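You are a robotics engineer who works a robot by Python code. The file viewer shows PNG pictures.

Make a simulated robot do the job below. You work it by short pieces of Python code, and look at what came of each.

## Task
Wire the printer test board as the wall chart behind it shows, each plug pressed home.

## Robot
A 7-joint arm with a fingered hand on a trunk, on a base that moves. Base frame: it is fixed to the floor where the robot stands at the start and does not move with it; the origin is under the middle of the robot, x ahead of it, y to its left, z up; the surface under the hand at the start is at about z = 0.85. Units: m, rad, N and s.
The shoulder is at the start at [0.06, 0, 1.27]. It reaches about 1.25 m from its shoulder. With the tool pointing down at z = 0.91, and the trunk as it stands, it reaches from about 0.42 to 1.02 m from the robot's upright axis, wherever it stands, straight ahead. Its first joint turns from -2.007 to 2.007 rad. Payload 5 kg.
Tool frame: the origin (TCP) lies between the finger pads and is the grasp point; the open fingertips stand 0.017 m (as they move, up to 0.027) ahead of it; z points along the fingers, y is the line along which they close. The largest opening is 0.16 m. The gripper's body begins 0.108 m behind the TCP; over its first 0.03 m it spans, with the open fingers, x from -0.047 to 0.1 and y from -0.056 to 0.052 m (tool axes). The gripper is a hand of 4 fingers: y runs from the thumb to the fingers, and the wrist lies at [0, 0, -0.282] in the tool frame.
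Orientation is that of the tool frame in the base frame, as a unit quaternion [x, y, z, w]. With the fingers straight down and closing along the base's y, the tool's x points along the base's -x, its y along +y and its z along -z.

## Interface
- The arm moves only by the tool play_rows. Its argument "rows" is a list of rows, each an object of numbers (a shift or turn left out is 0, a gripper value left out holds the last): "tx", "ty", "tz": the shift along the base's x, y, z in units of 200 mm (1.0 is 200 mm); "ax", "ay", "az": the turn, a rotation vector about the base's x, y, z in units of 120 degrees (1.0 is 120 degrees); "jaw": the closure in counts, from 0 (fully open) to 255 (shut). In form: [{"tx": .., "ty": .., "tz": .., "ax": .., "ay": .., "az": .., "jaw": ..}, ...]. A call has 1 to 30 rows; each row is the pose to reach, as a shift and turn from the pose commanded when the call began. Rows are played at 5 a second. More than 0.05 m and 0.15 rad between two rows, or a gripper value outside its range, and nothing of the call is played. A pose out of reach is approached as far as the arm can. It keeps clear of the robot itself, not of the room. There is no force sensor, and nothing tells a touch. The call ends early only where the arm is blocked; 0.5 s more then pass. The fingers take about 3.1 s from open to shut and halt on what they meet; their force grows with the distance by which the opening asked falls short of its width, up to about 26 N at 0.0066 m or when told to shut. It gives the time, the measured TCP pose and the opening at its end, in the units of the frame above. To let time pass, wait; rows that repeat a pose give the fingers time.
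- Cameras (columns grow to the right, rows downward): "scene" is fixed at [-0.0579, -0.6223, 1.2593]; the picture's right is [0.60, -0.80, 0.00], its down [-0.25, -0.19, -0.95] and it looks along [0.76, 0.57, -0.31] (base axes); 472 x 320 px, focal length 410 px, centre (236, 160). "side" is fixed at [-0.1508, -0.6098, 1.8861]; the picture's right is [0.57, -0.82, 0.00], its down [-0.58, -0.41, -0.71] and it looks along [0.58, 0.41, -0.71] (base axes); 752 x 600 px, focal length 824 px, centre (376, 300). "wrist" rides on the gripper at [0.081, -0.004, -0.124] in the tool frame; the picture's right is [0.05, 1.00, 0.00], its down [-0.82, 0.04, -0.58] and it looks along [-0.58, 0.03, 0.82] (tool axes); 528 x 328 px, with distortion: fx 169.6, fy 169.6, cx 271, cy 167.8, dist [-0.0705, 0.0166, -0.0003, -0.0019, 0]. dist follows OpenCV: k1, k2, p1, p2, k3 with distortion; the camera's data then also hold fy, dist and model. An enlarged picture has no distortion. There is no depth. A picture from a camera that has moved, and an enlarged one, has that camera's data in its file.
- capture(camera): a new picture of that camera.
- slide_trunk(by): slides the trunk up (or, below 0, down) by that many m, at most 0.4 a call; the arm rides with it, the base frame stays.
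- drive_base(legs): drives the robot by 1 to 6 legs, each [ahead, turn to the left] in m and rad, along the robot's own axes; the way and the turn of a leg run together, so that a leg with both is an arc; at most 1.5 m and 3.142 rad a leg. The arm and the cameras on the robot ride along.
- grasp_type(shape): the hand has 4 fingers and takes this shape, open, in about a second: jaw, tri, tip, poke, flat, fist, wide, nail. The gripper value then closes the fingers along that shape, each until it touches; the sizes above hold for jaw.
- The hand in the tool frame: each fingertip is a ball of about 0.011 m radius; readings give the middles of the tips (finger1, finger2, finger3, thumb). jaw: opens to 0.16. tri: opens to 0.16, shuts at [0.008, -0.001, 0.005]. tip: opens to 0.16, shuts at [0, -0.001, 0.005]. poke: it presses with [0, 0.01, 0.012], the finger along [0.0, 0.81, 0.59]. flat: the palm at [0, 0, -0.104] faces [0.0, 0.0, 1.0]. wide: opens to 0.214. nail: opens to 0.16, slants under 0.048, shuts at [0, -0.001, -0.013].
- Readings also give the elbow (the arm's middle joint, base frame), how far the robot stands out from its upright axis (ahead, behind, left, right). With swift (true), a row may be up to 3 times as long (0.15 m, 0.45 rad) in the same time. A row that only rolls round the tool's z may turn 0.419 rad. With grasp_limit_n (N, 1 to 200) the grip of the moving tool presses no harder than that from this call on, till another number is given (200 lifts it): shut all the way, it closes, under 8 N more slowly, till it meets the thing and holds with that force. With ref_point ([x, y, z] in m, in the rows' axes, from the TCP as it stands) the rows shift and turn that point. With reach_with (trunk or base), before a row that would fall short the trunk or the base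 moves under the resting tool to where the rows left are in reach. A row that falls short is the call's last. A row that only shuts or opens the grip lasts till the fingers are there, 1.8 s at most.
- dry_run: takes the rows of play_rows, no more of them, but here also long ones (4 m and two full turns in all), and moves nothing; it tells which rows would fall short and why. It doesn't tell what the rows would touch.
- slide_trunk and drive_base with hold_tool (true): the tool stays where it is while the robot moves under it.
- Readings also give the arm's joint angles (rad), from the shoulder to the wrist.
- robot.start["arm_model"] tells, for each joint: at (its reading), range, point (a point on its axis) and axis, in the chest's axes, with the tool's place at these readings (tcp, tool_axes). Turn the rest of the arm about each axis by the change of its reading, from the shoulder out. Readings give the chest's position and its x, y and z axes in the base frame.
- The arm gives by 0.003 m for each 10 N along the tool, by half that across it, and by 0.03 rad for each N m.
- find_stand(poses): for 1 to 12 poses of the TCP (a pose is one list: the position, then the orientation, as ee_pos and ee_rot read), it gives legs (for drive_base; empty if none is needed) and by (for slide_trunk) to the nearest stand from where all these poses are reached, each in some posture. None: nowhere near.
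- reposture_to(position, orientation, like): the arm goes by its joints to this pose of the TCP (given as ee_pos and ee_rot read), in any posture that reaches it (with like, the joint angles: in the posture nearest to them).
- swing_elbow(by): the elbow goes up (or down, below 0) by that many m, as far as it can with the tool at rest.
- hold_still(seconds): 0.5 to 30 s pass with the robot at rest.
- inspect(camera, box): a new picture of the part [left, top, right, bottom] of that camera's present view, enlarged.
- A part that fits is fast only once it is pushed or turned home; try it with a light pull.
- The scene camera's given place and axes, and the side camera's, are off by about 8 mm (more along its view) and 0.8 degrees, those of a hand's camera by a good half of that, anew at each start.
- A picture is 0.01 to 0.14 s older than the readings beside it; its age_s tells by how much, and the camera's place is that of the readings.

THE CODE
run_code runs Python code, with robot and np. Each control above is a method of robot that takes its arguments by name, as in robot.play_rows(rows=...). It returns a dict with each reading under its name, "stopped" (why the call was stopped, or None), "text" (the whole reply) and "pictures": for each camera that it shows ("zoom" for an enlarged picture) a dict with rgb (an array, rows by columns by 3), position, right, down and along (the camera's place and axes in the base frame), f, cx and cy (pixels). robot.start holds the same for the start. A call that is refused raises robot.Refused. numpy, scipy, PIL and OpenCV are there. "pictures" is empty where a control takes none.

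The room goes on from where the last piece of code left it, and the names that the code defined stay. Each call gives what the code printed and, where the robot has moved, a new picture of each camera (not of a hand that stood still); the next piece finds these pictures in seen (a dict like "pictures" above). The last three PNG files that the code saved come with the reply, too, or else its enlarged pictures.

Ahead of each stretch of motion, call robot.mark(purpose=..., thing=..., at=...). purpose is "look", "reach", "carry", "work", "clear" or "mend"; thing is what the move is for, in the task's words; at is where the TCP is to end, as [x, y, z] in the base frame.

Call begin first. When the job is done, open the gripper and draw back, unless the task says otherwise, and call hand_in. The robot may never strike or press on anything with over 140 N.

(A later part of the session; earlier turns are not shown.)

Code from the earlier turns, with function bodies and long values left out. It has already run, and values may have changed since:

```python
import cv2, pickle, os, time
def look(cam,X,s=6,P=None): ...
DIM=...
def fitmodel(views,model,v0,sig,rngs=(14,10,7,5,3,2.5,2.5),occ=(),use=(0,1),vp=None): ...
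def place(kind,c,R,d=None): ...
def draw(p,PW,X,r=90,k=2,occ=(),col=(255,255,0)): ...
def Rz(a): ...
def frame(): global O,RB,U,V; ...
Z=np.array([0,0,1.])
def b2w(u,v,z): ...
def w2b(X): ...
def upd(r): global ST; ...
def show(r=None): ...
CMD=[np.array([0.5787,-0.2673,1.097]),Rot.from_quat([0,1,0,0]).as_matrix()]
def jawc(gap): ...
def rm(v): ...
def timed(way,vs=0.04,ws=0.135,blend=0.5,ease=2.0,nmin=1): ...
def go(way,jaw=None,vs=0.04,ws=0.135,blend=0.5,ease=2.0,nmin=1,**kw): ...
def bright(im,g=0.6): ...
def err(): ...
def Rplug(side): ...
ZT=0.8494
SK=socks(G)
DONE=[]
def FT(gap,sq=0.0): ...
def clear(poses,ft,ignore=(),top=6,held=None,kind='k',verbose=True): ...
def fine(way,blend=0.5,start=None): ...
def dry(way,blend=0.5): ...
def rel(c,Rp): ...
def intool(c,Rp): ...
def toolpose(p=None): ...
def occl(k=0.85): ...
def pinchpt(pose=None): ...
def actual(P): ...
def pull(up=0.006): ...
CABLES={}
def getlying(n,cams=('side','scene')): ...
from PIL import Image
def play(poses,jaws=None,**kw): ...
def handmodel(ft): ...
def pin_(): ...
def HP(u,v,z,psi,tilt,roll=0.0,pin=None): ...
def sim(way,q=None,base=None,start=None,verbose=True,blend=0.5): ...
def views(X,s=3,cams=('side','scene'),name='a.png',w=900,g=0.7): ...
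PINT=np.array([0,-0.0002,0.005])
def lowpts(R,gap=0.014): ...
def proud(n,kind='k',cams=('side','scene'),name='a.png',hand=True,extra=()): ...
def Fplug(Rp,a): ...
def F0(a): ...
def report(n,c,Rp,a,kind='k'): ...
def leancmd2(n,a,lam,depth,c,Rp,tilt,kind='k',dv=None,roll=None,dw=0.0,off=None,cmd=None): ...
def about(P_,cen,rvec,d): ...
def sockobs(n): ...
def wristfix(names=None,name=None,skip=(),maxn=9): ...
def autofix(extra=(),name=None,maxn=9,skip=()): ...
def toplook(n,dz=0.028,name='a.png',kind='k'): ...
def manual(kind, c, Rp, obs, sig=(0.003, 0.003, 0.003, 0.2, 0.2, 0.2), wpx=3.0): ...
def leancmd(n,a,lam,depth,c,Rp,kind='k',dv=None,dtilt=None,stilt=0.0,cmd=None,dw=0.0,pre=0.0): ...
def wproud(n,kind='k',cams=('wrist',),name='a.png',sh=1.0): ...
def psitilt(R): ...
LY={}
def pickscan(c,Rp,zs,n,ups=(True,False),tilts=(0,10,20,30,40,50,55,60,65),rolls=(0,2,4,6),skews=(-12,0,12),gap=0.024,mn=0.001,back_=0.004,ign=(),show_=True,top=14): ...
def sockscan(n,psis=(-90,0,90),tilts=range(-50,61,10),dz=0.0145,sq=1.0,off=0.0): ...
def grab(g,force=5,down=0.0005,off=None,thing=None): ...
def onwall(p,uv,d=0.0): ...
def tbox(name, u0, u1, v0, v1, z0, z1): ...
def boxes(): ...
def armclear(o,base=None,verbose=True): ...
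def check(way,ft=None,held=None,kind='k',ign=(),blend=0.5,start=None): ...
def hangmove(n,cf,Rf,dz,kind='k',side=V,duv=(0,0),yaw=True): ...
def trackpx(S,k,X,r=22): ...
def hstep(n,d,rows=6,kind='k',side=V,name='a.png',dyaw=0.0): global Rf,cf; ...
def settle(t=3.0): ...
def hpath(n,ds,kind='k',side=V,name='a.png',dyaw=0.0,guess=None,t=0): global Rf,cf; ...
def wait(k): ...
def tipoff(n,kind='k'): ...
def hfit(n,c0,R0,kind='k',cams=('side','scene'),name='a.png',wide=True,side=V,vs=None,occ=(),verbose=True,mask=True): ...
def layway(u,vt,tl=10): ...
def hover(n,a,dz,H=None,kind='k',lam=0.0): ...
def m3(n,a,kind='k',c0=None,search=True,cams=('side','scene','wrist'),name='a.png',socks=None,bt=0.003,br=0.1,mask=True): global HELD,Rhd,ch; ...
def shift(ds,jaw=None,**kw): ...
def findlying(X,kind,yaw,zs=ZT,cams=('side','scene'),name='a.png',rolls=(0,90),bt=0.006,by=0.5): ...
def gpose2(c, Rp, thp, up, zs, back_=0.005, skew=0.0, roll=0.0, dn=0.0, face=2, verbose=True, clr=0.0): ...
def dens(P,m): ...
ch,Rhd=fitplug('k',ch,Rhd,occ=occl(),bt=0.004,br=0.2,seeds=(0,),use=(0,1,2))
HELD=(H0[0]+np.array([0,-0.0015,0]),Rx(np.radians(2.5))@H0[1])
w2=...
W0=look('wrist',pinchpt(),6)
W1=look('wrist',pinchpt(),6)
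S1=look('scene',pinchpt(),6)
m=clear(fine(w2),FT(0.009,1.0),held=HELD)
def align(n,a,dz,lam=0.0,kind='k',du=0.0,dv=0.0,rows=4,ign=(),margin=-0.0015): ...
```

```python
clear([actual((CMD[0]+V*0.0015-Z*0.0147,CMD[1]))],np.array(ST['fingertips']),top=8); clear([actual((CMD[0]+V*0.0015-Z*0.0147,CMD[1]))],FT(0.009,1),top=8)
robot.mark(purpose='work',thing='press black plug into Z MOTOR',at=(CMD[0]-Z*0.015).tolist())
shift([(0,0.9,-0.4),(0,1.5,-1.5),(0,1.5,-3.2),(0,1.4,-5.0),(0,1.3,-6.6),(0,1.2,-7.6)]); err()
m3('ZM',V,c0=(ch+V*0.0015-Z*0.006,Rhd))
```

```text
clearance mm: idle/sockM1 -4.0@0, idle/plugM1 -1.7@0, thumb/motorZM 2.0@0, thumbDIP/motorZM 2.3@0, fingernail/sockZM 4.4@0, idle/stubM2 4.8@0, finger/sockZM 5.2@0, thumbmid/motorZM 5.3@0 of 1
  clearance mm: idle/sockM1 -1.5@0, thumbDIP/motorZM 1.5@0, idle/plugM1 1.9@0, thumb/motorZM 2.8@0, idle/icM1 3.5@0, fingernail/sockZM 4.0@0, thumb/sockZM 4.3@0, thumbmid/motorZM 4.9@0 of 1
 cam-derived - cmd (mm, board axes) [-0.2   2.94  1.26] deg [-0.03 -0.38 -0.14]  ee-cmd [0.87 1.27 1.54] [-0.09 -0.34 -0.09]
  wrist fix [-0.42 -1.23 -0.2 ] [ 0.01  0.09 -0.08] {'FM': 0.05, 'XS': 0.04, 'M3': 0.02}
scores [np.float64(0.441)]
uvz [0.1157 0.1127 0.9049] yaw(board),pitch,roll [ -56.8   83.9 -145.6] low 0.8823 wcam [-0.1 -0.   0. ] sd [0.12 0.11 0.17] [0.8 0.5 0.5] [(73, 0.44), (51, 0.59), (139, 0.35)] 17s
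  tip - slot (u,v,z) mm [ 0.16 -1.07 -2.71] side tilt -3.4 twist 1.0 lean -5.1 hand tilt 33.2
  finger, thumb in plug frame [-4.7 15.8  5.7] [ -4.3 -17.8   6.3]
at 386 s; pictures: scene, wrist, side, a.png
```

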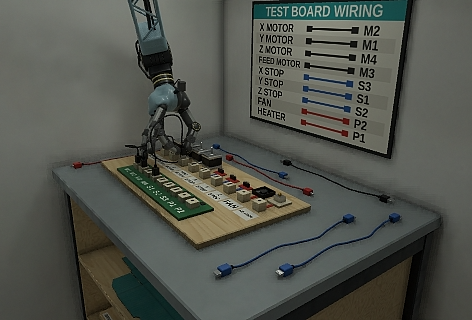

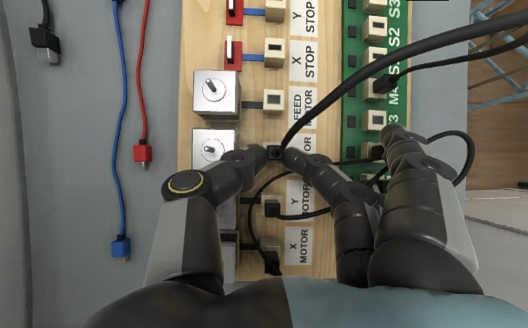

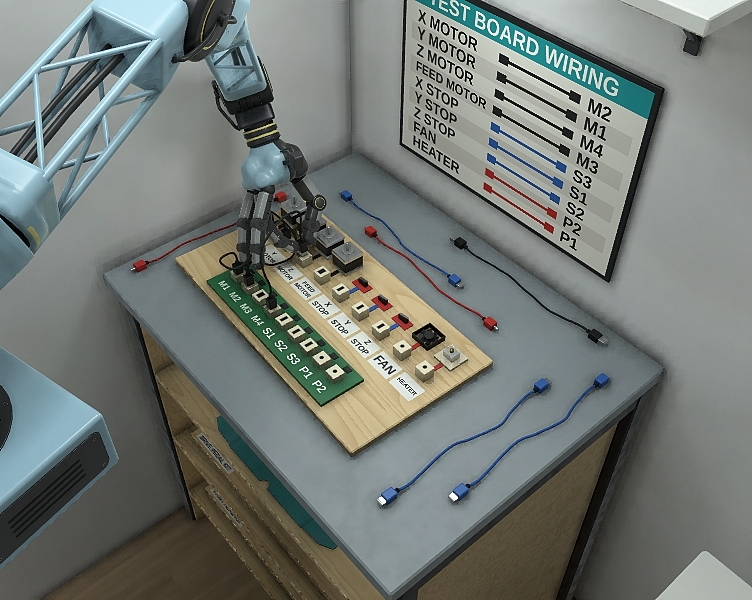

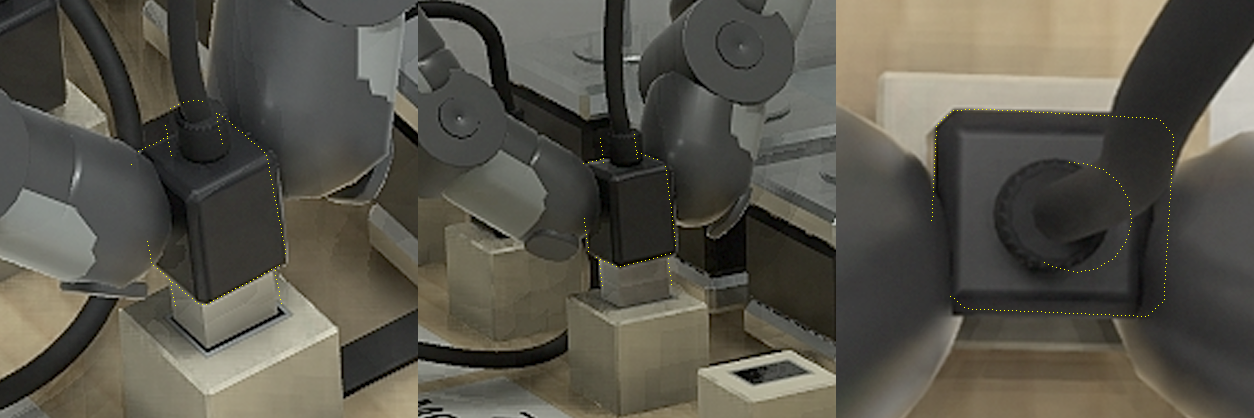

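```python
def infit(n,a,kind='k',depths=(0.002,0.004),leans=(-4,0,4),cams=('side','scene','wrist'),name='a.png',socks=None):
    # plug with its tongue in the slot: try a few starts, keep the one with most edge support
    global ch,Rhd,HELD
    if 'wrist' in cams: wristfix(socks,None) if socks else autofix(skip=(n,),maxn=4)
    a=np.array(a,float); L=0.010+DIM[kind][3]; F,k=Fplug(Rhd,a); M=F.T@Rhd
    occ=occl()+[(SK[m]+Z*h,0.009) for m in DONE for h in (0.006,0.014)]+[(SK[n]+U*a_+V*b_-Z*z_,0.0035) for a_ in(-0.005,0,0.005) for b_ in (-0.003,0.003) for z_ in (0.003,0.008)]
    vs=[look(cm,SK[n]+Z*(L-np.mean(depths)),6) for cm in cams]; res=[]
    for d in depths:
        for l in leans:
            R0=F0(a)@Rz(np.radians(l))@M
            def m(w): R=rm(RB@w[3:6])@R0; return place(kind,SK[n]-Z*d+RB@w[:3]-R[:,0]*L,R)
            w,sd,inl=fitmodel(vs,m,np.zeros(6),[.0004,.0004,.002,.05,.04,.02],(4,3,2.5,2.5),occ=occ,use=(0,2)); R=rm(RB@w[3:6])@R0
            res.append((sum(x*y for x,y in inl),SK[n]-Z*d+RB@w[:3]-R[:,0]*L,R,inl))
    s,ch,Rhd,inl=max(res,key=lambda x:x[0]); report(n,ch,Rhd,a,kind); print('  ',inl,sorted([int(r_[0]) for r_ in res])[::-1]); rel(ch,Rhd); HELD=intool(ch,Rhd)
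    if name: Image.fromarray(np.hstack([bright(draw(p,place(kind,ch,Rhd),ch,95,2.2,occ),0.7) for p in vs])).save(name)
infit('ZM',V)
```

```text
wrist fix [-0.42 -1.23 -0.19] [ 0.01  0.09 -0.08] {'FM': 0.05, 'XS': 0.04, 'M3': 0.02}
  tip - slot (u,v,z) mm [-0.36 -0.46 -2.98] side tilt -0.6 twist 0.3 lean -3.9 hand tilt 33.2
   [(66, 0.68), (45, 0.69), (132, 0.39)] [127, 126, 122, 121, 118, 57]
  finger, thumb in plug frame [-4.  16.4  5.8] [ -5.2 -17.1   6. ]
at 386 s; pictures: a.png
```

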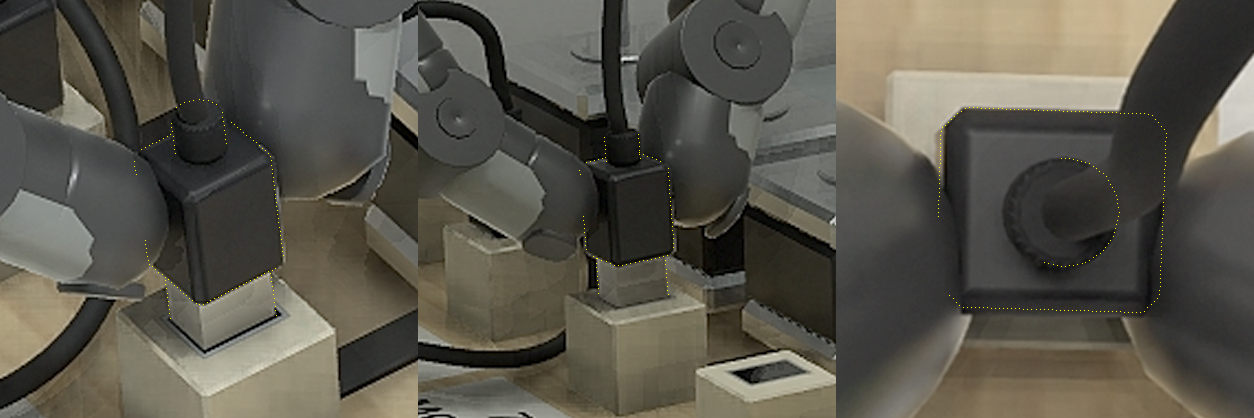

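```python
shift([(0.1,-1.2,0),(0.2,-2.1,-0.6),(0.2,-2.5,-2.0),(0.2,-2.8,-3.8),(0.2,-3.0,-5.2)],255,grasp_limit_n=17); err()
infit('ZM',V,depths=(0.004,0.006,0.008),leans=(-2,2)); print(ST['fingertips'])
```

```text
cam-derived - cmd (mm, board axes) [1.22 3.26 2.36] deg [ 0.05 -0.38  0.02]  ee-cmd [1.98 1.75 3.24] [ 0.   -0.27 -0.18]
  wrist fix [ 0.81 -0.9  -0.1 ] [0.06 0.06 0.1 ] {'FM': 0.02, 'XS': 0.02}
  tip - slot (u,v,z) mm [-0.14 -0.26 -6.69] side tilt -0.7 twist -0.0 lean 1.0 hand tilt 33.2
   [(59, 0.83), (45, 0.67), (125, 0.58)] [151, 149, 148, 93, 80, 62]
  finger, thumb in plug frame [-3.  16.1  5.5] [ -4.9 -16.2   6.3]
[[0.0301, 0.0949, 0.0045], [-0.0005, 0.0153, 0.0062], [-0.0296, 0.0933, 0.0041], [-0.0003, -0.0169, 0.0028]]
at 387 s; pictures: scene, wrist, side, a.png
```

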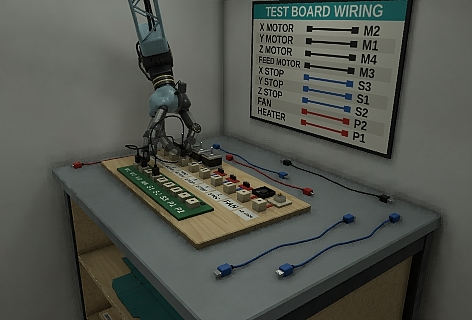

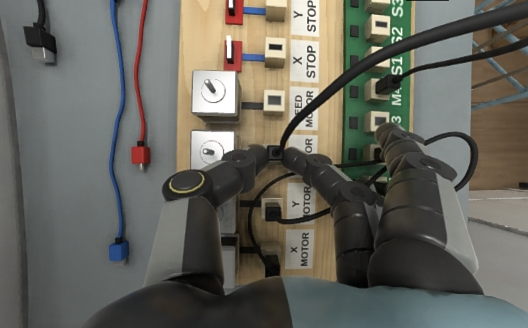

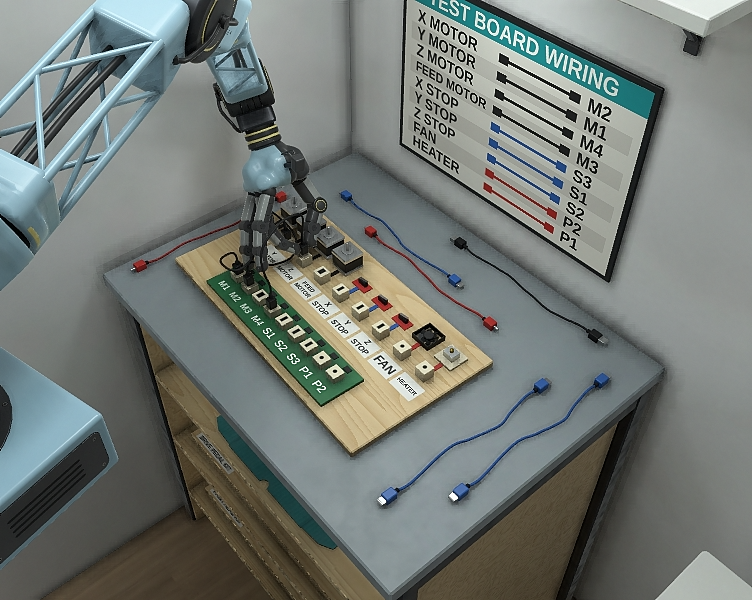

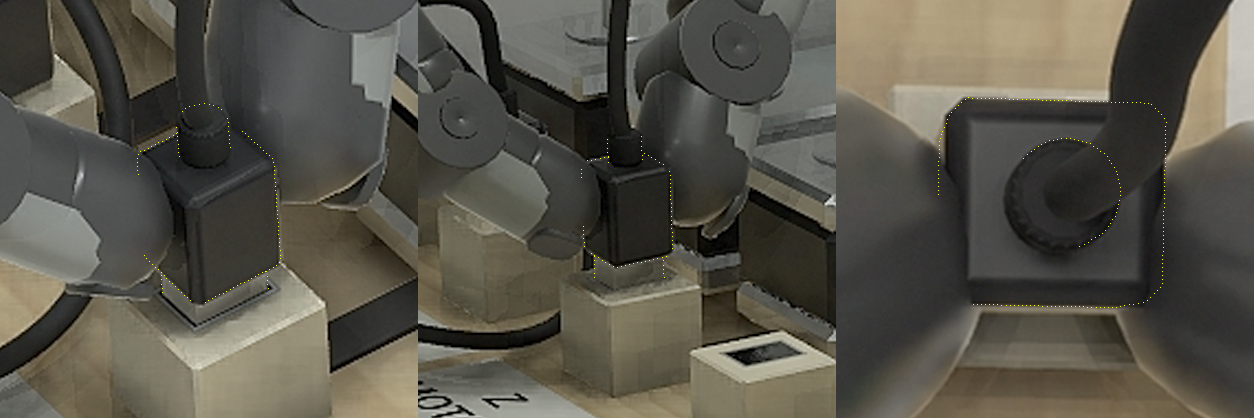

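```python
shift([(0,0,-1.0),(-0.1,-0.1,-3),(-0.2,-0.3,-5.2),(-0.2,-0.5,-7.2),(-0.2,-0.6,-8.2)],255,grasp_limit_n=20); err()
infit('ZM',V,depths=(0.009,0.0105,0.012),leans=(0,)); print(ST['fingertips'])
```

```text
cam-derived - cmd (mm, board axes) [0.35 3.63 4.95] deg [ 0.11 -0.45 -0.02]  ee-cmd [1.86 3.4  4.34] [ 0.03 -0.42 -0.14]
  wrist fix [-0.13 -0.46 -0.05] [ 0.03 -0.01  0.03] {'FM': 0.01, 'XS': 0.01}
  tip - slot (u,v,z) mm [  0.18   0.22 -12.26] side tilt -1.8 twist -0.2 lean 0.8 hand tilt 33.2
   [(58, 0.81), (39, 0.82), (126, 0.48)] [139, 138, 112]
  finger, thumb in plug frame [-3.2 15.8  5.3] [ -4.5 -16.5   6. ]
[[0.0301, 0.0949, 0.0045], [-0.0005, 0.0153, 0.0062], [-0.0296, 0.0933, 0.0041], [-0.0003, -0.0169, 0.0028]]
at 389 s; pictures: scene, wrist, side, a.png
```

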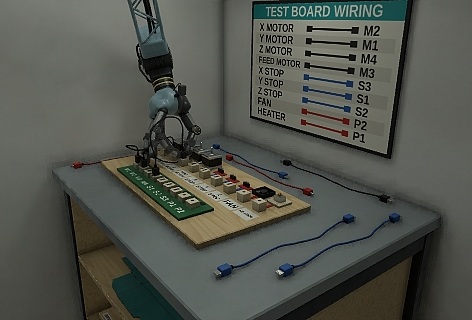

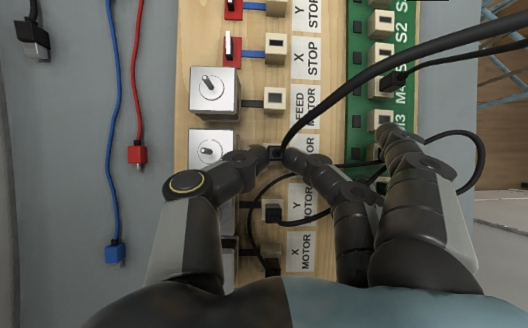

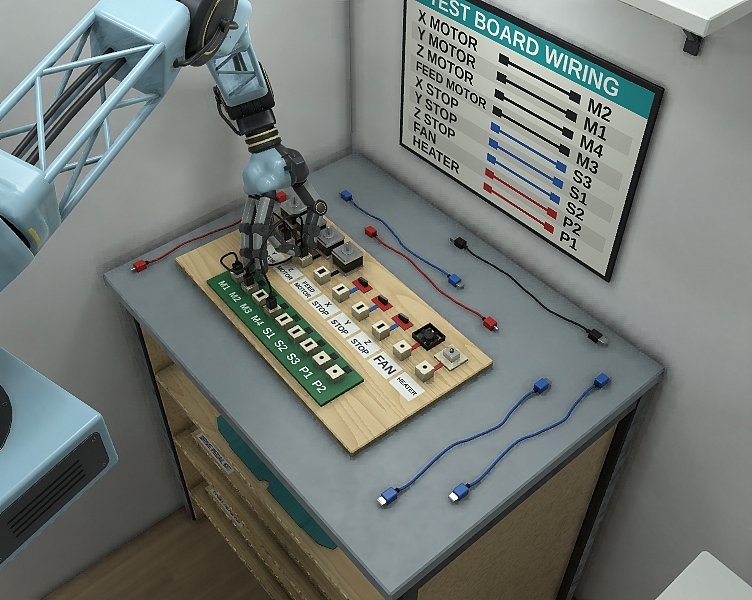

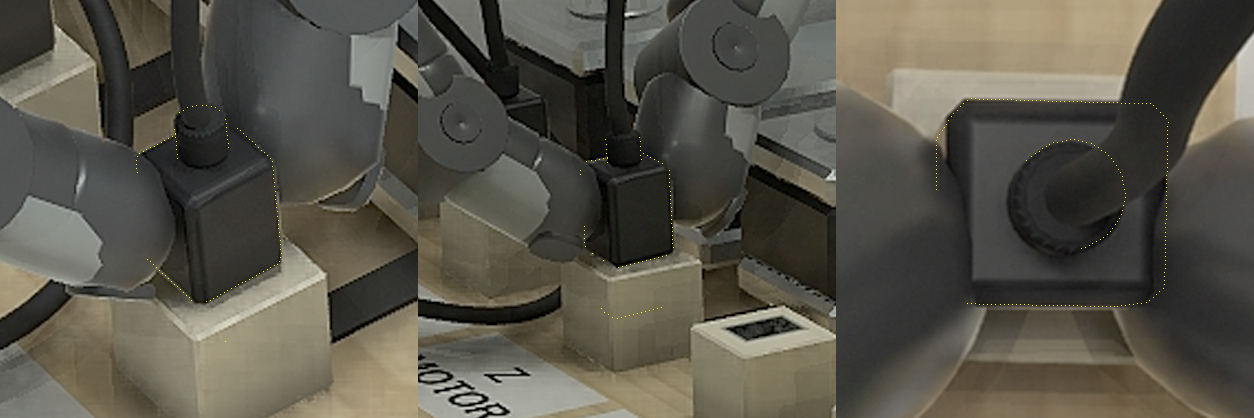

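```python
def fastclear(P_,fts,ign=(),BXS=None):
    worst=(9,'')
    for ft in fts:
        names,C,Rr=ft; X=C@P_[1].T+P_[0]
        for bn,cb,Rb,h in BXS:
            q=np.abs((X-cb)@Rb)-h; dd=np.linalg.norm(np.maximum(q,0),axis=-1)+np.minimum(q.max(-1),0)-Rr; j=dd.argmin()
            if dd[j]<worst[0]: worst=(dd[j],names[j]+'/'+bn)
    return worst
def nearboxes(X,r=0.25,skip=()):
    B=[b for b in boxes() if not b[0].startswith('stub') and b[0] not in skip and np.linalg.norm(np.maximum(np.abs((X-b[1])@b[2])-b[3],0))<r]
    return B+[('boot'+n,SK[n]+Z*0.023,RB,np.array([0.003,0.003,0.003])) for n in DONE if 'boot'+n not in skip]
fts=[handmodel(FT(g_,s_)) for g_,s_ in ((0.009,1),(0.011,0.75),(0.012,0.5),(0.0135,0.25),(0.019,0))]
pa=toolpose(); pp=pinchpt(pa); print((pp-SK['ZM'])@RB*1e3,np.round(psitilt(pa[1]),1)); BXS=nearboxes(pp); out=[]
for dt in range(0,-66,-5):
    for dy in (-8,-4,0,4,8):
        for dr in (0,3):
            P_=about(pa,pp,-U*np.radians(dt),0*Z); P_=about(P_,pp,Z*np.radians(dy),0*Z); P_=about(P_,pp,V*np.radians(dr),Z*0.0005-U*0.001)
            out.append((dt,dy,dr,np.round(psitilt(P_[1])),fastclear(P_,fts,BXS=BXS)))
for o in sorted(out,key=lambda o:-o[4][0])[:16]: print(o[:4],'%.1f'%(o[4][0]*1e3),o[4][1])
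print([ (o[0],round(o[4][0]*1e3,1),o[4][1]) for o in out if o[1]==0 and o[2]==0])
```

```text
[-1.6999  5.4448 13.7683] [-91.5  33.1   1.2]
(-55, 0, 0, array([-90., -22.,   2.])) 0.3 thumb/motorZM
(-50, 8, 0, array([-82., -17.,   2.])) 0.3 thumb/motorZM
(-55, 4, 0, array([-86., -22.,   2.])) 0.2 thumb/motorZM
(-55, 8, 0, array([-82., -22.,   2.])) 0.2 thumb/motorZM
(-5, -8, 0, array([-99.,  28.,   1.])) 0.1 thumbDIP/motorZM
(-30, -4, 3, array([-95.,   3.,   5.])) -0.1 thumb/motorZM
(-20, -8, 3, array([-99.,  14.,   5.])) -0.1 thumb/motorZM
(-40, 8, 3, array([-82.,  -7.,   5.])) -0.2 thumb/motorZM
(-40, 0, 3, array([-90.,  -7.,   5.])) -0.2 thumb/motorZM
(-45, 0, 3, array([-90., -12.,   5.])) -0.3 thumb/motorZM
(-45, 4, 3, array([-86., -12.,   5.])) -0.4 thumb/motorZM
(-45, 8, 3, array([-82., -12.,   5.])) -0.4 thumb/motorZM
(-15, -8, 3, array([-99.,  19.,   4.])) -0.4 thumb/motorZM
(-45, 8, 0, array([-82., -12.,   2.])) -0.5 idle/plugM1
(0, -8, 0, array([-99.,  33.,   1.])) -0.5 idle/sockM1
(-60, 8, 0, array([-82., -27.,   2.])) -0.6 idle/sockM3
[(0, np.float64(-11.5), 'idle/plugM1'), (-5, np.float64(-11.1), 'idle/plugM1'), (-10, np.float64(-10.9), 'idle/plugM1'), (-15, np.float64(-11.0), 'idle/plugM1'), (-20, np.float64(-11.1), 'idle/plugM1'), (-25, np.float64(-8.3), 'idle/plugM1'), (-30, np.float64(-7.4), 'idle/bootM1'), (-35, np.float64(-7.2), 'idle/bootM1'), (-40, np.float64(-5.4), 'idle/bootM1'), (-45, np.float64(-3.2), 'idle/bootM1'), (-50, np.float64(-1.0), 'idle/bootM1'), (-55, np.float64(0.3), 'thumb/motorZM'), (-60, np.float64(-1.3), 'idle/sockM3'), (-65, np.float64(-3.1), 'idle/sockM3')]
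at 389 s; pictures: none, as the robot has not moved
```

```python
pf=pp-U*0.008; out=[]
for dt in (0,-3,-6,-9,-12):
    for dy in (-7,-8,-9,-10,-11,-12):
        for dr in (0,1.5):
            P_=about(pa,pp,-U*np.radians(dt),0*Z); P_=about(P_,pf,Z*np.radians(dy),0*Z); P_=about(P_,pp+U*0.008,V*np.radians(dr),Z*0.001-U*0.0005)
            w1_=fastclear(P_,fts,BXS=[b for b in BXS if b[0]!='motorZM']); w2_=fastclear(P_,fts,BXS=[b for b in BXS if b[0]=='motorZM'])
            mid_=min(fastclear(about(about(pa,pp,-U*np.radians(dt*f),0*Z),pf,Z*np.radians(dy*f),Z*0.001*f),fts[:1],BXS=[b for b in BXS if b[0]!='motorZM'])[0] for f in (0.25,0.5,0.75))
            out.append((dt,dy,dr,round(w1_[0]*1e3,1),w1_[1],round(w2_[0]*1e3,1),round(mid_*1e3,1)))
for o in sorted(out,key=lambda o:-o[3]+abs(o[1])*0.5)[:12]: print(o)
```

```text
(-3, -8, 1.5, np.float64(2.1), 'idle/sockM1', np.float64(-0.4), np.float64(-0.7))
(-9, -7, 1.5, np.float64(1.6), 'idle/plugM1', np.float64(-0.2), np.float64(-0.7))
(-6, -7, 1.5, np.float64(1.5), 'idle/plugM1', np.float64(-0.3), np.float64(-0.8))
(-12, -7, 1.5, np.float64(1.4), 'thumbmid/shaftZM', np.float64(-0.1), np.float64(-0.7))
(-6, -8, 1.5, np.float64(1.7), 'thumbmid/shaftZM', np.float64(-0.4), np.float64(-0.6))
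(-3, -7, 1.5, np.float64(1.1), 'idle/sockM1', np.float64(-0.3), np.float64(-0.8))
(0, -9, 1.5, np.float64(2.0), 'idle/sockM1', np.float64(-0.6), np.float64(-0.6))
(-3, -9, 0, np.float64(1.8), 'idle/sockM1', np.float64(-0.5), np.float64(-0.5))
(-9, -8, 1.5, np.float64(1.3), 'thumbmid/shaftZM', np.float64(-0.1), np.float64(-0.6))
(0, -10, 0, np.float64(2.1), 'thumbmid/shaftZM', np.float64(-0.6), np.float64(-0.4))
(-3, -9, 1.5, np.float64(1.6), 'thumbmid/shaftZM', np.float64(-0.5), np.float64(-0.5))
(-6, -7, 0, np.float64(0.5), 'idle/sockM1', np.float64(0.1), np.float64(-0.8))
at 389 s; pictures: none, as the robot has not moved
```

```python
p0,R0=CMD[0].copy(),CMD[1].copy(); un=RB@np.array([0.0,0.0018,0.0046]); pc=pinchpt((p0+un,R0))
def rel_(f):
    P_=about((p0+un,R0),pc,-U*np.radians(-5*f),0*Z); P_=about(P_,pc-U*0.008,Z*np.radians(-8*f),0*Z); return about(P_,pc+U*0.008,V*np.radians(1.0*f),Z*0.0005*f)
robot.mark(purpose='work',thing='light pull on black plug in Z MOTOR',at=(rel_(1)[0]+Z*0.003).tolist())
play([(p0+un*0.5,R0),(p0+un,R0),rel_(0.3),rel_(0.7),rel_(1.0)],255,grasp_limit_n=10); err()
print(clear([toolpose()],FT(0.012,0.5),top=5),clear([toolpose()],FT(0.019,0),top=5))
```

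```text
cam-derived - cmd (mm, board axes) [0.97 2.16 2.43] deg [-0.16 -0.1   0.38]  ee-cmd [1.41 0.83 1.84] [-0.35 -0.08  0.2 ]
  clearance mm: idle/stubM2 -5.9@0, thumbDIP/motorZM 1.6@0, thumb/motorZM 2.2@0, idle/plugM1 3.5@0, thumbmid/shaftZM 4.1@0 of 1
  clearance mm: thumb/motorZM -0.4@0, thumbDIP/motorZM 0.4@0, thumbmid/shaftZM 2.6@0, idle/stubM2 4.0@0, thumbDIP/shaftZM 4.9@0 of 1
-0.0058503518968535525 -0.0003672568873513901
at 390 s; pictures: scene, wrist, side
```

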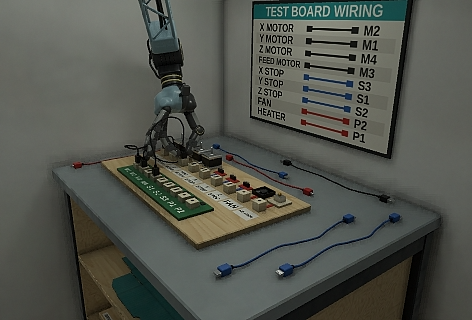

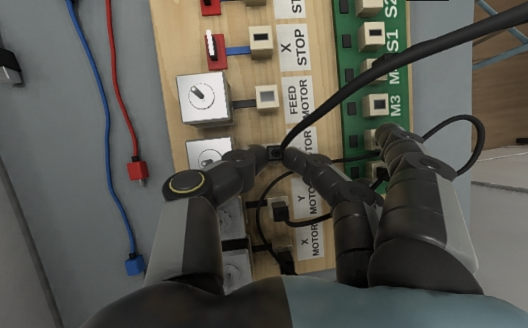

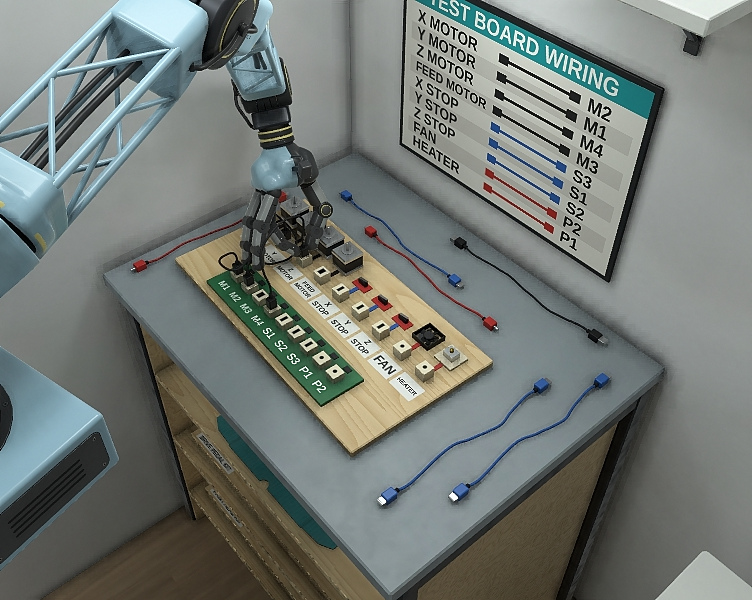

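```python
pull(0.0048); err(); proud('ZM',name=None)
p0,R0=CMD[0].copy(),CMD[1].copy(); DONE.append('ZM')
way=[(p0-R0[:,2]*0.02+Z*0.008-U*0.001,R0),(p0-R0[:,2]*0.035+Z*0.05,rm(U*np.radians(8))@R0),HP(0.16,0.14,1.04,-85,15,2,PINT)]
print(check(way,FT(0.020),ign=[('thumb','plugZM'),('finger','plugZM')]))
robot.mark(purpose='clear',thing='black plug in Z MOTOR',at=way[-1][0].tolist())
play([(p0-U*0.001,R0)]+timed([(p0-U*0.001,R0)]+way,0.03,0.1,ease=2.5),jawc(0.020),grasp_limit_n=20)
for n in ('ZM','M1','M2','M4'): proud(n,name=None)
views(b2w(0.05,0.11,0.92),3,('side','scene'),name='b.png',w=800)
```

```text
cam-derived - cmd (mm, board axes) [ 0.08  0.96 -2.02] deg [-0.01 -0.68  0.58]  ee-cmd [ 1.75  0.41 -0.56] [-0.23 -0.29  0.34]
  ZM proud -0.5 mm off [ 0.2 -0.3] [ 0.3  0.5 -0.3] [(54, 0.78), (42, 0.6)] all [(np.float64(-0.5), 67), (np.float64(-0.5), 66), (np.float64(6.2), 26), (np.float64(6.3), 29)]
  clearance mm: thumb/motorZM 5.1@0, thumb/stubZM 5.2@0, thumbmid/shaftZM 6.5@0, thumb/shaftZM 7.4@0, thumbDIP/motorZM 8.2@0, finger/stubZM 8.9@0 of 26
  cables: ['K3 idle 7@0']
  sim end [ 0.03  1.04  0.52  1.34  2.41 -1.14  0.92] err 0.0000 margin j5 0.41 maxstep 0.06 elbow Vt 0.12..0.18
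  arm clearance mm: wristj/leftwall 43@0, fore/shelf 58@7, wristj/bracketL 83@7 of 8
  dry 4 rows: every row is in reach
(0.0051, 0.0429, True)
  ZM proud -0.1 mm off [-0.  -0.3] [ 0.1 -0.1 -0.4] [(74, 0.96), (51, 0.76)] all [(np.float64(-0.1), 109), (np.float64(-0.1), 109), (np.float64(6.2), 44), (np.float64(6.5), 47)]
  M1 proud -0.2 mm off [-0.1  0. ] [-0.3 -0.4  0.3] [(76, 0.8), (52, 0.77)] all [(np.float64(-0.2), 100), (np.float64(-0.2), 100), (np.float64(-0.1), 96), (np.float64(7.2), 35)]
  M2 proud 0.6 mm off [-1.   0.4] [-0.6 -1.9  0.3] [(77, 0.68), (54, 0.69)] all [(np.float64(0.6), 88), (np.float64(0.6), 89), (np.float64(4.6), 31), (np.float64(4.7), 31)]
  M4 proud -0.2 mm off [-0.2  0.1] [-0.3 -0.3 -0. ] [(81, 0.91), (55, 1.0)] all [(np.float64(-0.2), 128), (np.float64(-0.1), 128), (np.float64(-0.1), 126), (np.float64(4.8), 56)]
at 394 s; pictures: scene, wrist, side, b.png
```

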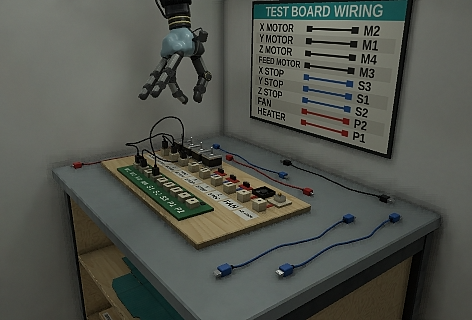

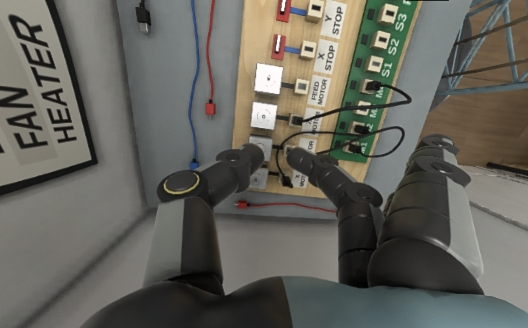

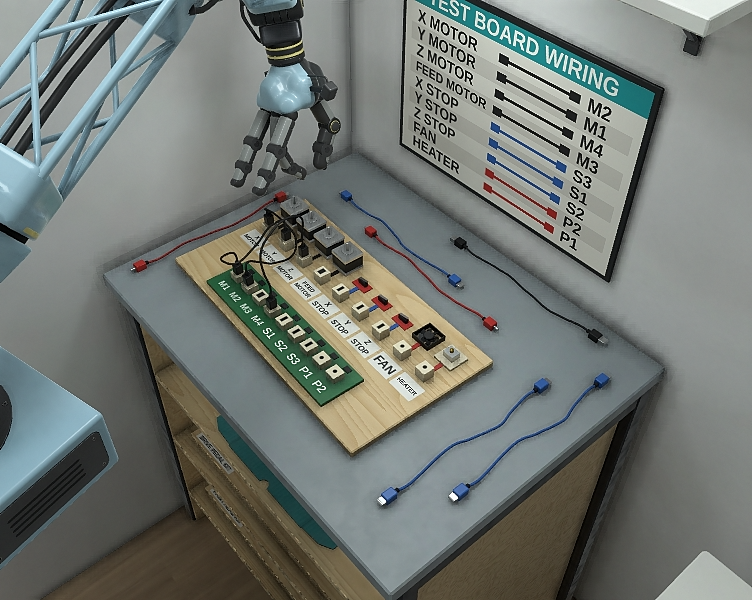

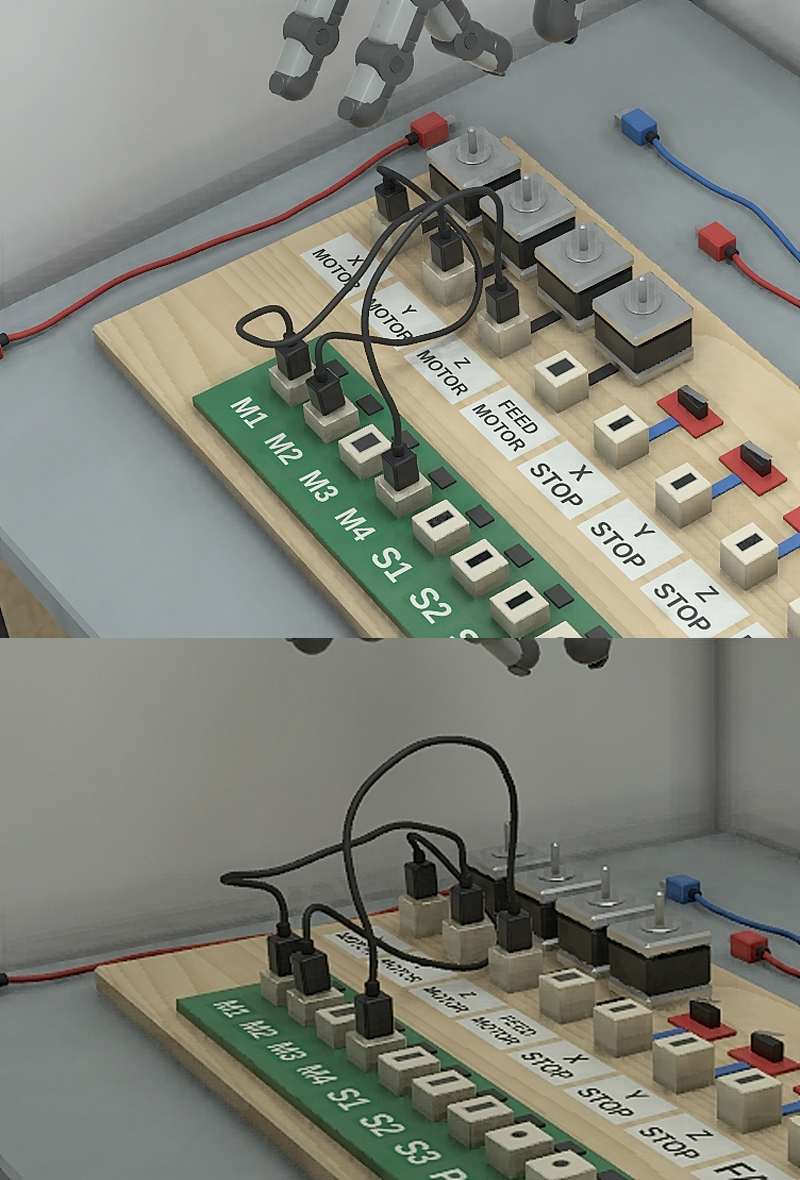

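```python
def seated(n,kind='k',name=None,cams=('side','scene')):
    occ=occl(0.95)+[(SK[m]+Z*h,0.0085) for m in DONE if m!=n and abs(w2b(SK[m])[0]-w2b(SK[n])[0])<0.01 and 0<w2b(SK[n])[1]-w2b(SK[m])[1]<0.06 for h in (0.006,0.014,0.022)]
    vs=[look(cm,SK[n]+Z*0.012,6) for cm in cams]; res=[]
    for h0,tu,tv in [(0,0,0),(0.001,0.08,0),(0.001,-0.08,0),(0.001,0,0.08),(0.001,0,-0.08),(0.003,0,0)]:
        R0=rm(U*tu+V*tv)@Rplug(V)
        def m(w): R=rm(RB@w[3:6])@R0; return place(kind,SK[n]+Z*h0+RB@w[:3]-R[:,0]*0.010,R)
        w,sd,inl=fitmodel(vs,m,np.zeros(6),[.0006,.0006,.002,.06,.06,.03 if kind!='r' else .5],(4,3,2.5,2.5),occ=occ,use=(0,2)); res.append((sum(a*b for a,b in inl),h0+w[2],w[:2],rm(RB@w[3:6])@R0,m(w),inl))
    s,h,o_,R,PW,inl=max(res,key=lambda x:x[0]); ax=-R[:,0]@RB
    print('  %-4s proud %.1f mm, foot off %s, top leans u %.1f v %.1f deg'%(n,h*1e3,(o_*1e3).round(1),np.degrees(ax[0]),np.degrees(ax[1])),inl)
    return h,np.hstack([bright(draw(p,[PW[0],PW[0],PW[2]],SK[n]+Z*0.01,r_,k_,occ),0.6) for p,r_,k_ in zip(vs,(80,56),(2.8,4))])
T=[seated(n)[1] for n in ('M2','XM')]; Image.fromarray(np.vstack(T)).save('a.png')
for n in ('M1','M4','YM','ZM'): seated(n)
```

```text
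M2   proud 0.9 mm, foot off [-0.5  0. ], top leans u -5.2 v 0.8 deg [(74, 0.91), (52, 0.94)]
  XM   proud 0.7 mm, foot off [-0.1  0.5], top leans u -3.0 v -0.8 deg [(71, 0.92), (46, 1.0)]
  M1   proud -0.2 mm, foot off [-0.1 -0.1], top leans u -0.4 v 0.9 deg [(76, 0.8), (38, 0.97)]
  M4   proud -0.1 mm, foot off [-0.2  0. ], top leans u -0.6 v 0.2 deg [(81, 0.95), (55, 1.0)]
  YM   proud 0.1 mm, foot off [ 0.1 -0.3], top leans u 0.1 v 1.7 deg [(75, 0.92), (50, 0.84)]
  ZM   proud 0.2 mm, foot off [-0.1 -0.3], top leans u -1.0 v -1.7 deg [(72, 0.99), (51, 0.76)]
at 394 s; pictures: a.png
```

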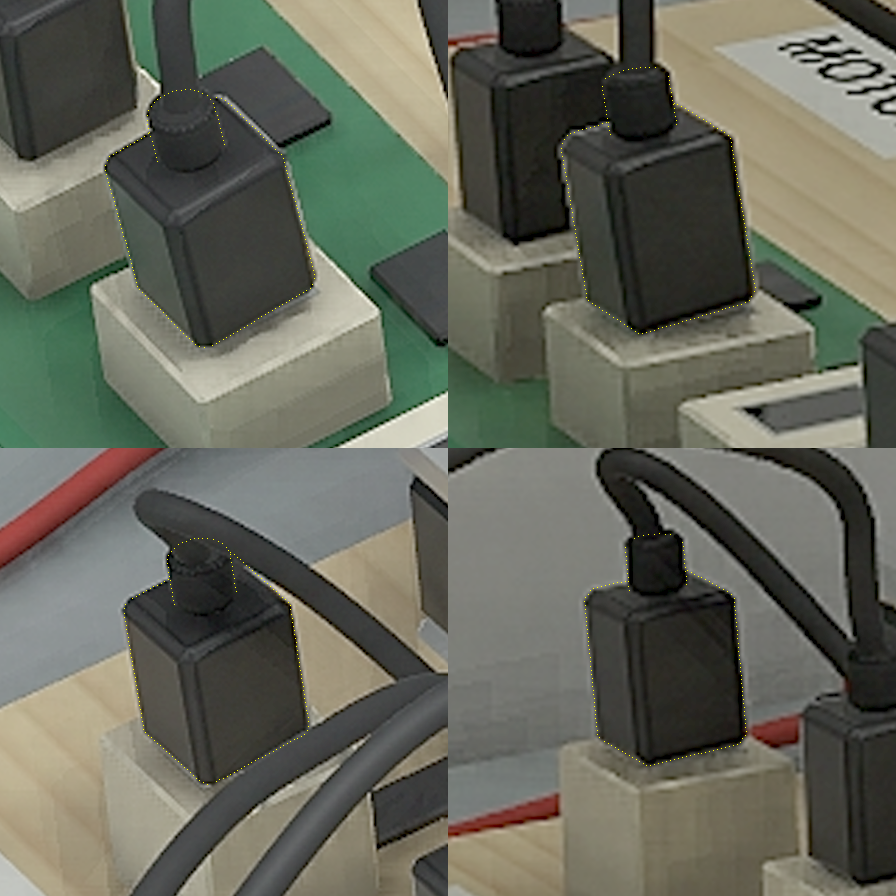

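```python
CABLES.clear(); LY['K4b']=getlying('K4b'); LY['K4a']=getlying('K4a'); c,Rp=LY['K4b']
BXS=nearboxes(c,0.45,skip=('lyingK4b','table')); hm={g_:handmodel(FT(g_)) for g_ in (0.024,0.04)}
def thumbpose(X,psi,tilt,roll,gap):
    R=HP(0,0,0,psi,tilt,roll,PINT)[1]; th=FT(gap)[3]; p=X-R@th; names,C,Rr=hm[gap]; low=(C@R[2]+p[2]-Rr); return p+Z*(ZT+0.001-low.min()),R,names[low.argmin()]
out=[]
for gap in (0.024,0.04):
  for psi in range(-75,16,15):
    for t in (20,30,40,45):
        for ro in (-6,-3,0,3):
            X=c+U*(0.0073+0.012+0.002); p,R,lw=thumbpose(X,psi,t,ro,gap); w=fastclear((p,R),[hm[gap]],BXS=BXS); th=p+R@FT(gap)[3]; fi=p+R@FT(gap)[1]
            pl=fastclear((p,R),[hm[gap]],BXS=[('plug',c,Rp,np.array([0.01,0.0073,0.0067])),('tongue',c+Rp[:,0]*0.016,Rp,np.array([0.006,0.006,0.004]))])
            out.append((gap,psi,t,ro,round(w[0]*1e3,1),w[1],'thumb h %.1f'%((th[2]-ZT)*1e3),lw,round(pl[0]*1e3,1),pl[1]))
for o in sorted([o for o in out if float(o[6][8:])<18.5 and o[8]>0],key=lambda o:-o[4])[:25]: print(o)
```

```text
uvz [ 0.4046 -0.33    0.8562] yaw(board),pitch,roll [-86.5  -0.2   0.1] low 0.8495 wcam [0. 0. 0.] sd [0.22 0.1  0.16] [0.5 0.4 0.7] [(104, 0.89), (74, 0.89)] 2s
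uvz [ 0.385  -0.0149  0.8562] yaw(board),pitch,roll [93.3  0.  -0.1] low 0.8495 wcam [0. 0. 0.] sd [0.27 0.16 0.19] [0.5 0.5 0.7] [(94, 0.85), (56, 0.86)] 1s
(0.04, -30, 30, 3, np.float64(9.2), 'thumbnail/backwall', 'thumb h 16.4', 'thumbnail', np.float64(2.1), 'thumb/plug')
(0.04, 0, 40, 0, np.float64(9.1), 'idle/backwall', 'thumb h 17.7', 'idle', np.float64(1.5), 'thumb/plug')
(0.04, -30, 30, 0, np.float64(9.0), 'thumbnail/backwall', 'thumb h 17.4', 'fingernail', np.float64(2.3), 'thumb/plug')
(0.04, 0, 40, 3, np.float64(9.0), 'idle/backwall', 'thumb h 16.2', 'thumbnail', np.float64(0.3), 'thumb/plug')
(0.024, 0, 40, 0, np.float64(8.7), 'idle/backwall', 'thumb h 17.7', 'idle', np.float64(1.5), 'thumb/plug')
(0.024, 0, 40, 3, np.float64(8.6), 'idle/backwall', 'thumb h 16.6', 'thumbnail', np.float64(0.6), 'thumb/plug')
(0.04, -45, 45, 3, np.float64(8.6), 'thumbDIP/backwall', 'thumb h 15.9', 'thumbnail', np.float64(2.0), 'thumb/plug')
(0.024, -15, 40, 3, np.float64(8.4), 'thumbnail/backwall', 'thumb h 16.6', 'thumbnail', np.float64(1.7), 'thumb/plug')
(0.04, -15, 40, 0, np.float64(8.4), 'thumbnail/backwall', 'thumb h 17.7', 'idle', np.float64(2.3), 'thumb/plug')
(0.04, -15, 40, 3, np.float64(8.4), 'thumbnail/backwall', 'thumb h 16.2', 'thumbnail', np.float64(1.3), 'thumb/plug')
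(0.024, -15, 40, 0, np.float64(8.3), 'thumbnail/backwall', 'thumb h 17.7', 'idle', np.float64(2.4), 'thumb/plug')
(0.04, -45, 40, 0, np.float64(8.3), 'thumbDIP/backwall', 'thumb h 17.7', 'idle', np.float64(2.4), 'thumb/plug')
(0.04, -30, 40, 3, np.float64(8.3), 'thumbnail/backwall', 'thumb h 16.2', 'thumbnail', np.float64(2.0), 'thumb/plug')
(0.024, -30, 30, 0, np.float64(8.2), 'thumbDIP/backwall', 'thumb h 17.4', 'fingernail', np.float64(2.3), 'thumb/plug')
(0.04, -15, 45, 3, np.float64(8.1), 'thumbnail/backwall', 'thumb h 15.9', 'thumbnail', np.float64(0.4), 'thumb/plug')
(0.024, -15, 45, 3, np.float64(8.0), 'thumbnail/backwall', 'thumb h 16.3', 'thumbnail', np.float64(0.8), 'thumb/plug')
(0.04, -30, 45, 3, np.float64(7.8), 'idleDIP/lyingB2b', 'thumb h 15.9', 'thumbnail', np.float64(1.7), 'thumb/plug')
(0.04, -15, 30, 0, np.float64(7.8), 'camera/backwall', 'thumb h 17.4', 'fingernail', np.float64(2.3), 'thumb/plug')
(0.04, -30, 40, 0, np.float64(7.4), 'idleDIP/lyingB2b', 'thumb h 17.7', 'idle', np.float64(2.4), 'thumb/plug')
(0.024, -30, 40, 3, np.float64(7.3), 'idleDIP/lyingB2b', 'thumb h 16.6', 'thumbnail', np.float64(2.1), 'thumb/plug')
(0.04, -45, 40, 3, np.float64(7.1), 'thumbPIP/backwall', 'thumb h 16.2', 'thumbnail', np.float64(2.0), 'thumb/plug')
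(0.024, -30, 30, 3, np.float64(5.9), 'camera/backwall', 'thumb h 16.9', 'thumbnail', np.float64(2.2), 'thumb/plug')
(0.024, -15, 30, 0, np.float64(5.3), 'camera/backwall', 'thumb h 17.4', 'fingernail', np.float64(2.3), 'thumb/plug')
(0.04, -15, 30, 3, np.float64(5.1), 'camera/backwall', 'thumb h 16.4', 'thumbnail', np.float64(2.1), 'thumb/plug')
(0.024, -45, 45, 3, np.float64(4.4), 'thumbPIP/backwall', 'thumb h 16.3', 'thumbnail', np.float64(2.0), 'thumb/plug')
at 394 s; pictures: 1578_zoom.png, 1579_zoom.png, 1580_zoom.png
```

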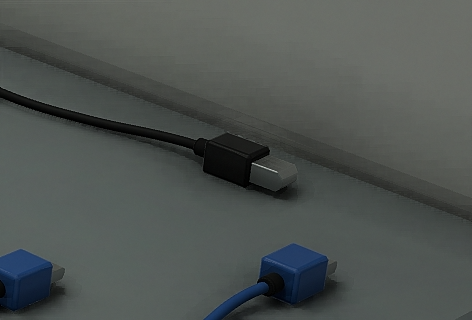

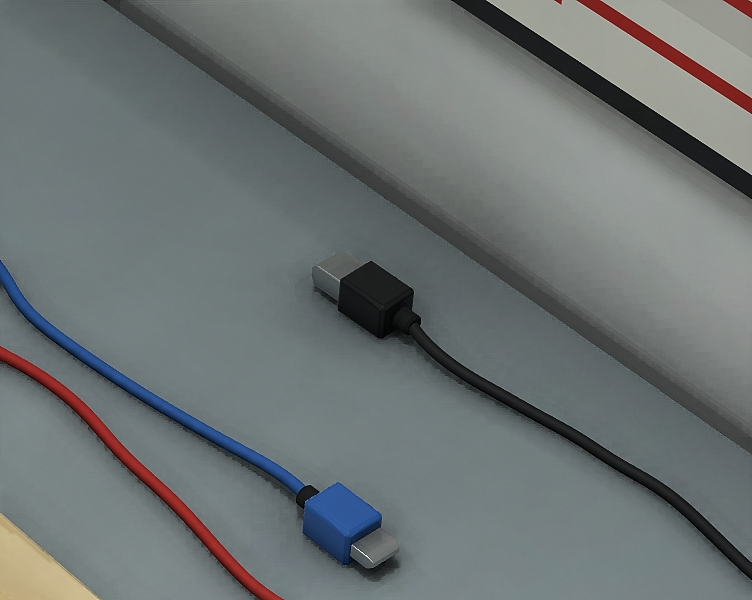

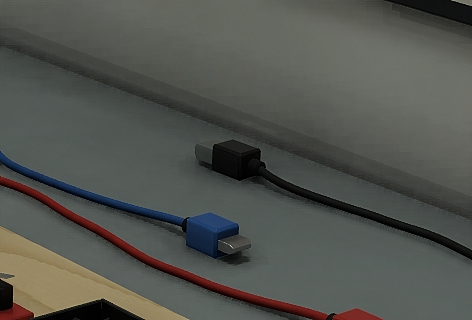

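```python
X0=c+U*(0.0073+0.012+0.003)+V*0.002
def sw(s,psi,t,ro): 
    p,R,lw=thumbpose(X0-U*0.058*s,psi,t,ro,0.04); return p+Z*0.0003,R
SWP=[sw(0,-45,41,3),sw(0.25,-48,32,3),sw(0.5,-58,21,2.5),sw(0.75,-73,11,1.5),sw(1.0,-90,3,1)]
appr=[HP(0.27,-0.08,1.03,-65,25,2,PINT),HP(0.36,-0.30,0.96,-48,40,3,PINT),(SWP[0][0]+Z*0.035-U*0.004,SWP[0][1]),(SWP[0][0]+Z*0.016,SWP[0][1])]
ig=[('thumb','table'),('finger','table'),('thumb','lyingK4b')]
print(check(appr,FT(0.04),ign=ig)); F=fine([SWP[0]]+SWP[1:],start=appr[-1],blend=0.2); clear(F,FT(0.04),ignore=ig,top=8)
print([round((lowpts(R,0.04)['idle']+(p+R@PINT)[2]-ZT)*1e3) for p,R in SWP]); o=sim(appr+SWP); armclear(o); dry(appr+SWP);
```

```text
clearance mm: thumbPIP/chart 2.4@98, thumbPIP/backwall 6.5@99, thumbDIP/backwall 6.7@99, thumbprox/chart 7.5@97, thumbnail/backwall 7.9@99, thumbmid/chart 8.0@97 of 100
  cables: []
  sim end [ 0.36  1.29  0.12  1.23  1.65 -0.6   0.44] err 0.0000 margin j5 0.47 maxstep 0.04 elbow Vt -0.05..0.11
  arm clearance mm: fore/shelf 42@8, wristj/bracketL 58@6, wristj/leftwall 96@0 of 30
  dry 15 rows: every row is in reach
(0.0024, 0.0425, True)
  clearance mm: idle/lyingB1b 5.3@22, thumbPIP/backwall 6.5@0, thumbDIP/backwall 6.7@0, idle/table 7.8@2, thumbnail/backwall 7.9@0, thumbPIP/chart 9.6@0, thumb/backwall 10.8@0, thumbprox/backwall 11.8@0 of 39
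[7, 13, 18, 21, 24]
  sim end [ 0.66  1.39  0.55  0.99  2.38 -0.95  0.26] err 0.0000 margin j5 0.47 maxstep 0.11 elbow Vt -0.18..0.11
  arm clearance mm: wristj/chart 37@42, fore/shelf 43@8, wristj/backwall 44@42 of 46
  dry 24 rows: every row is in reach
at 394 s; pictures: scene, wrist, side
```

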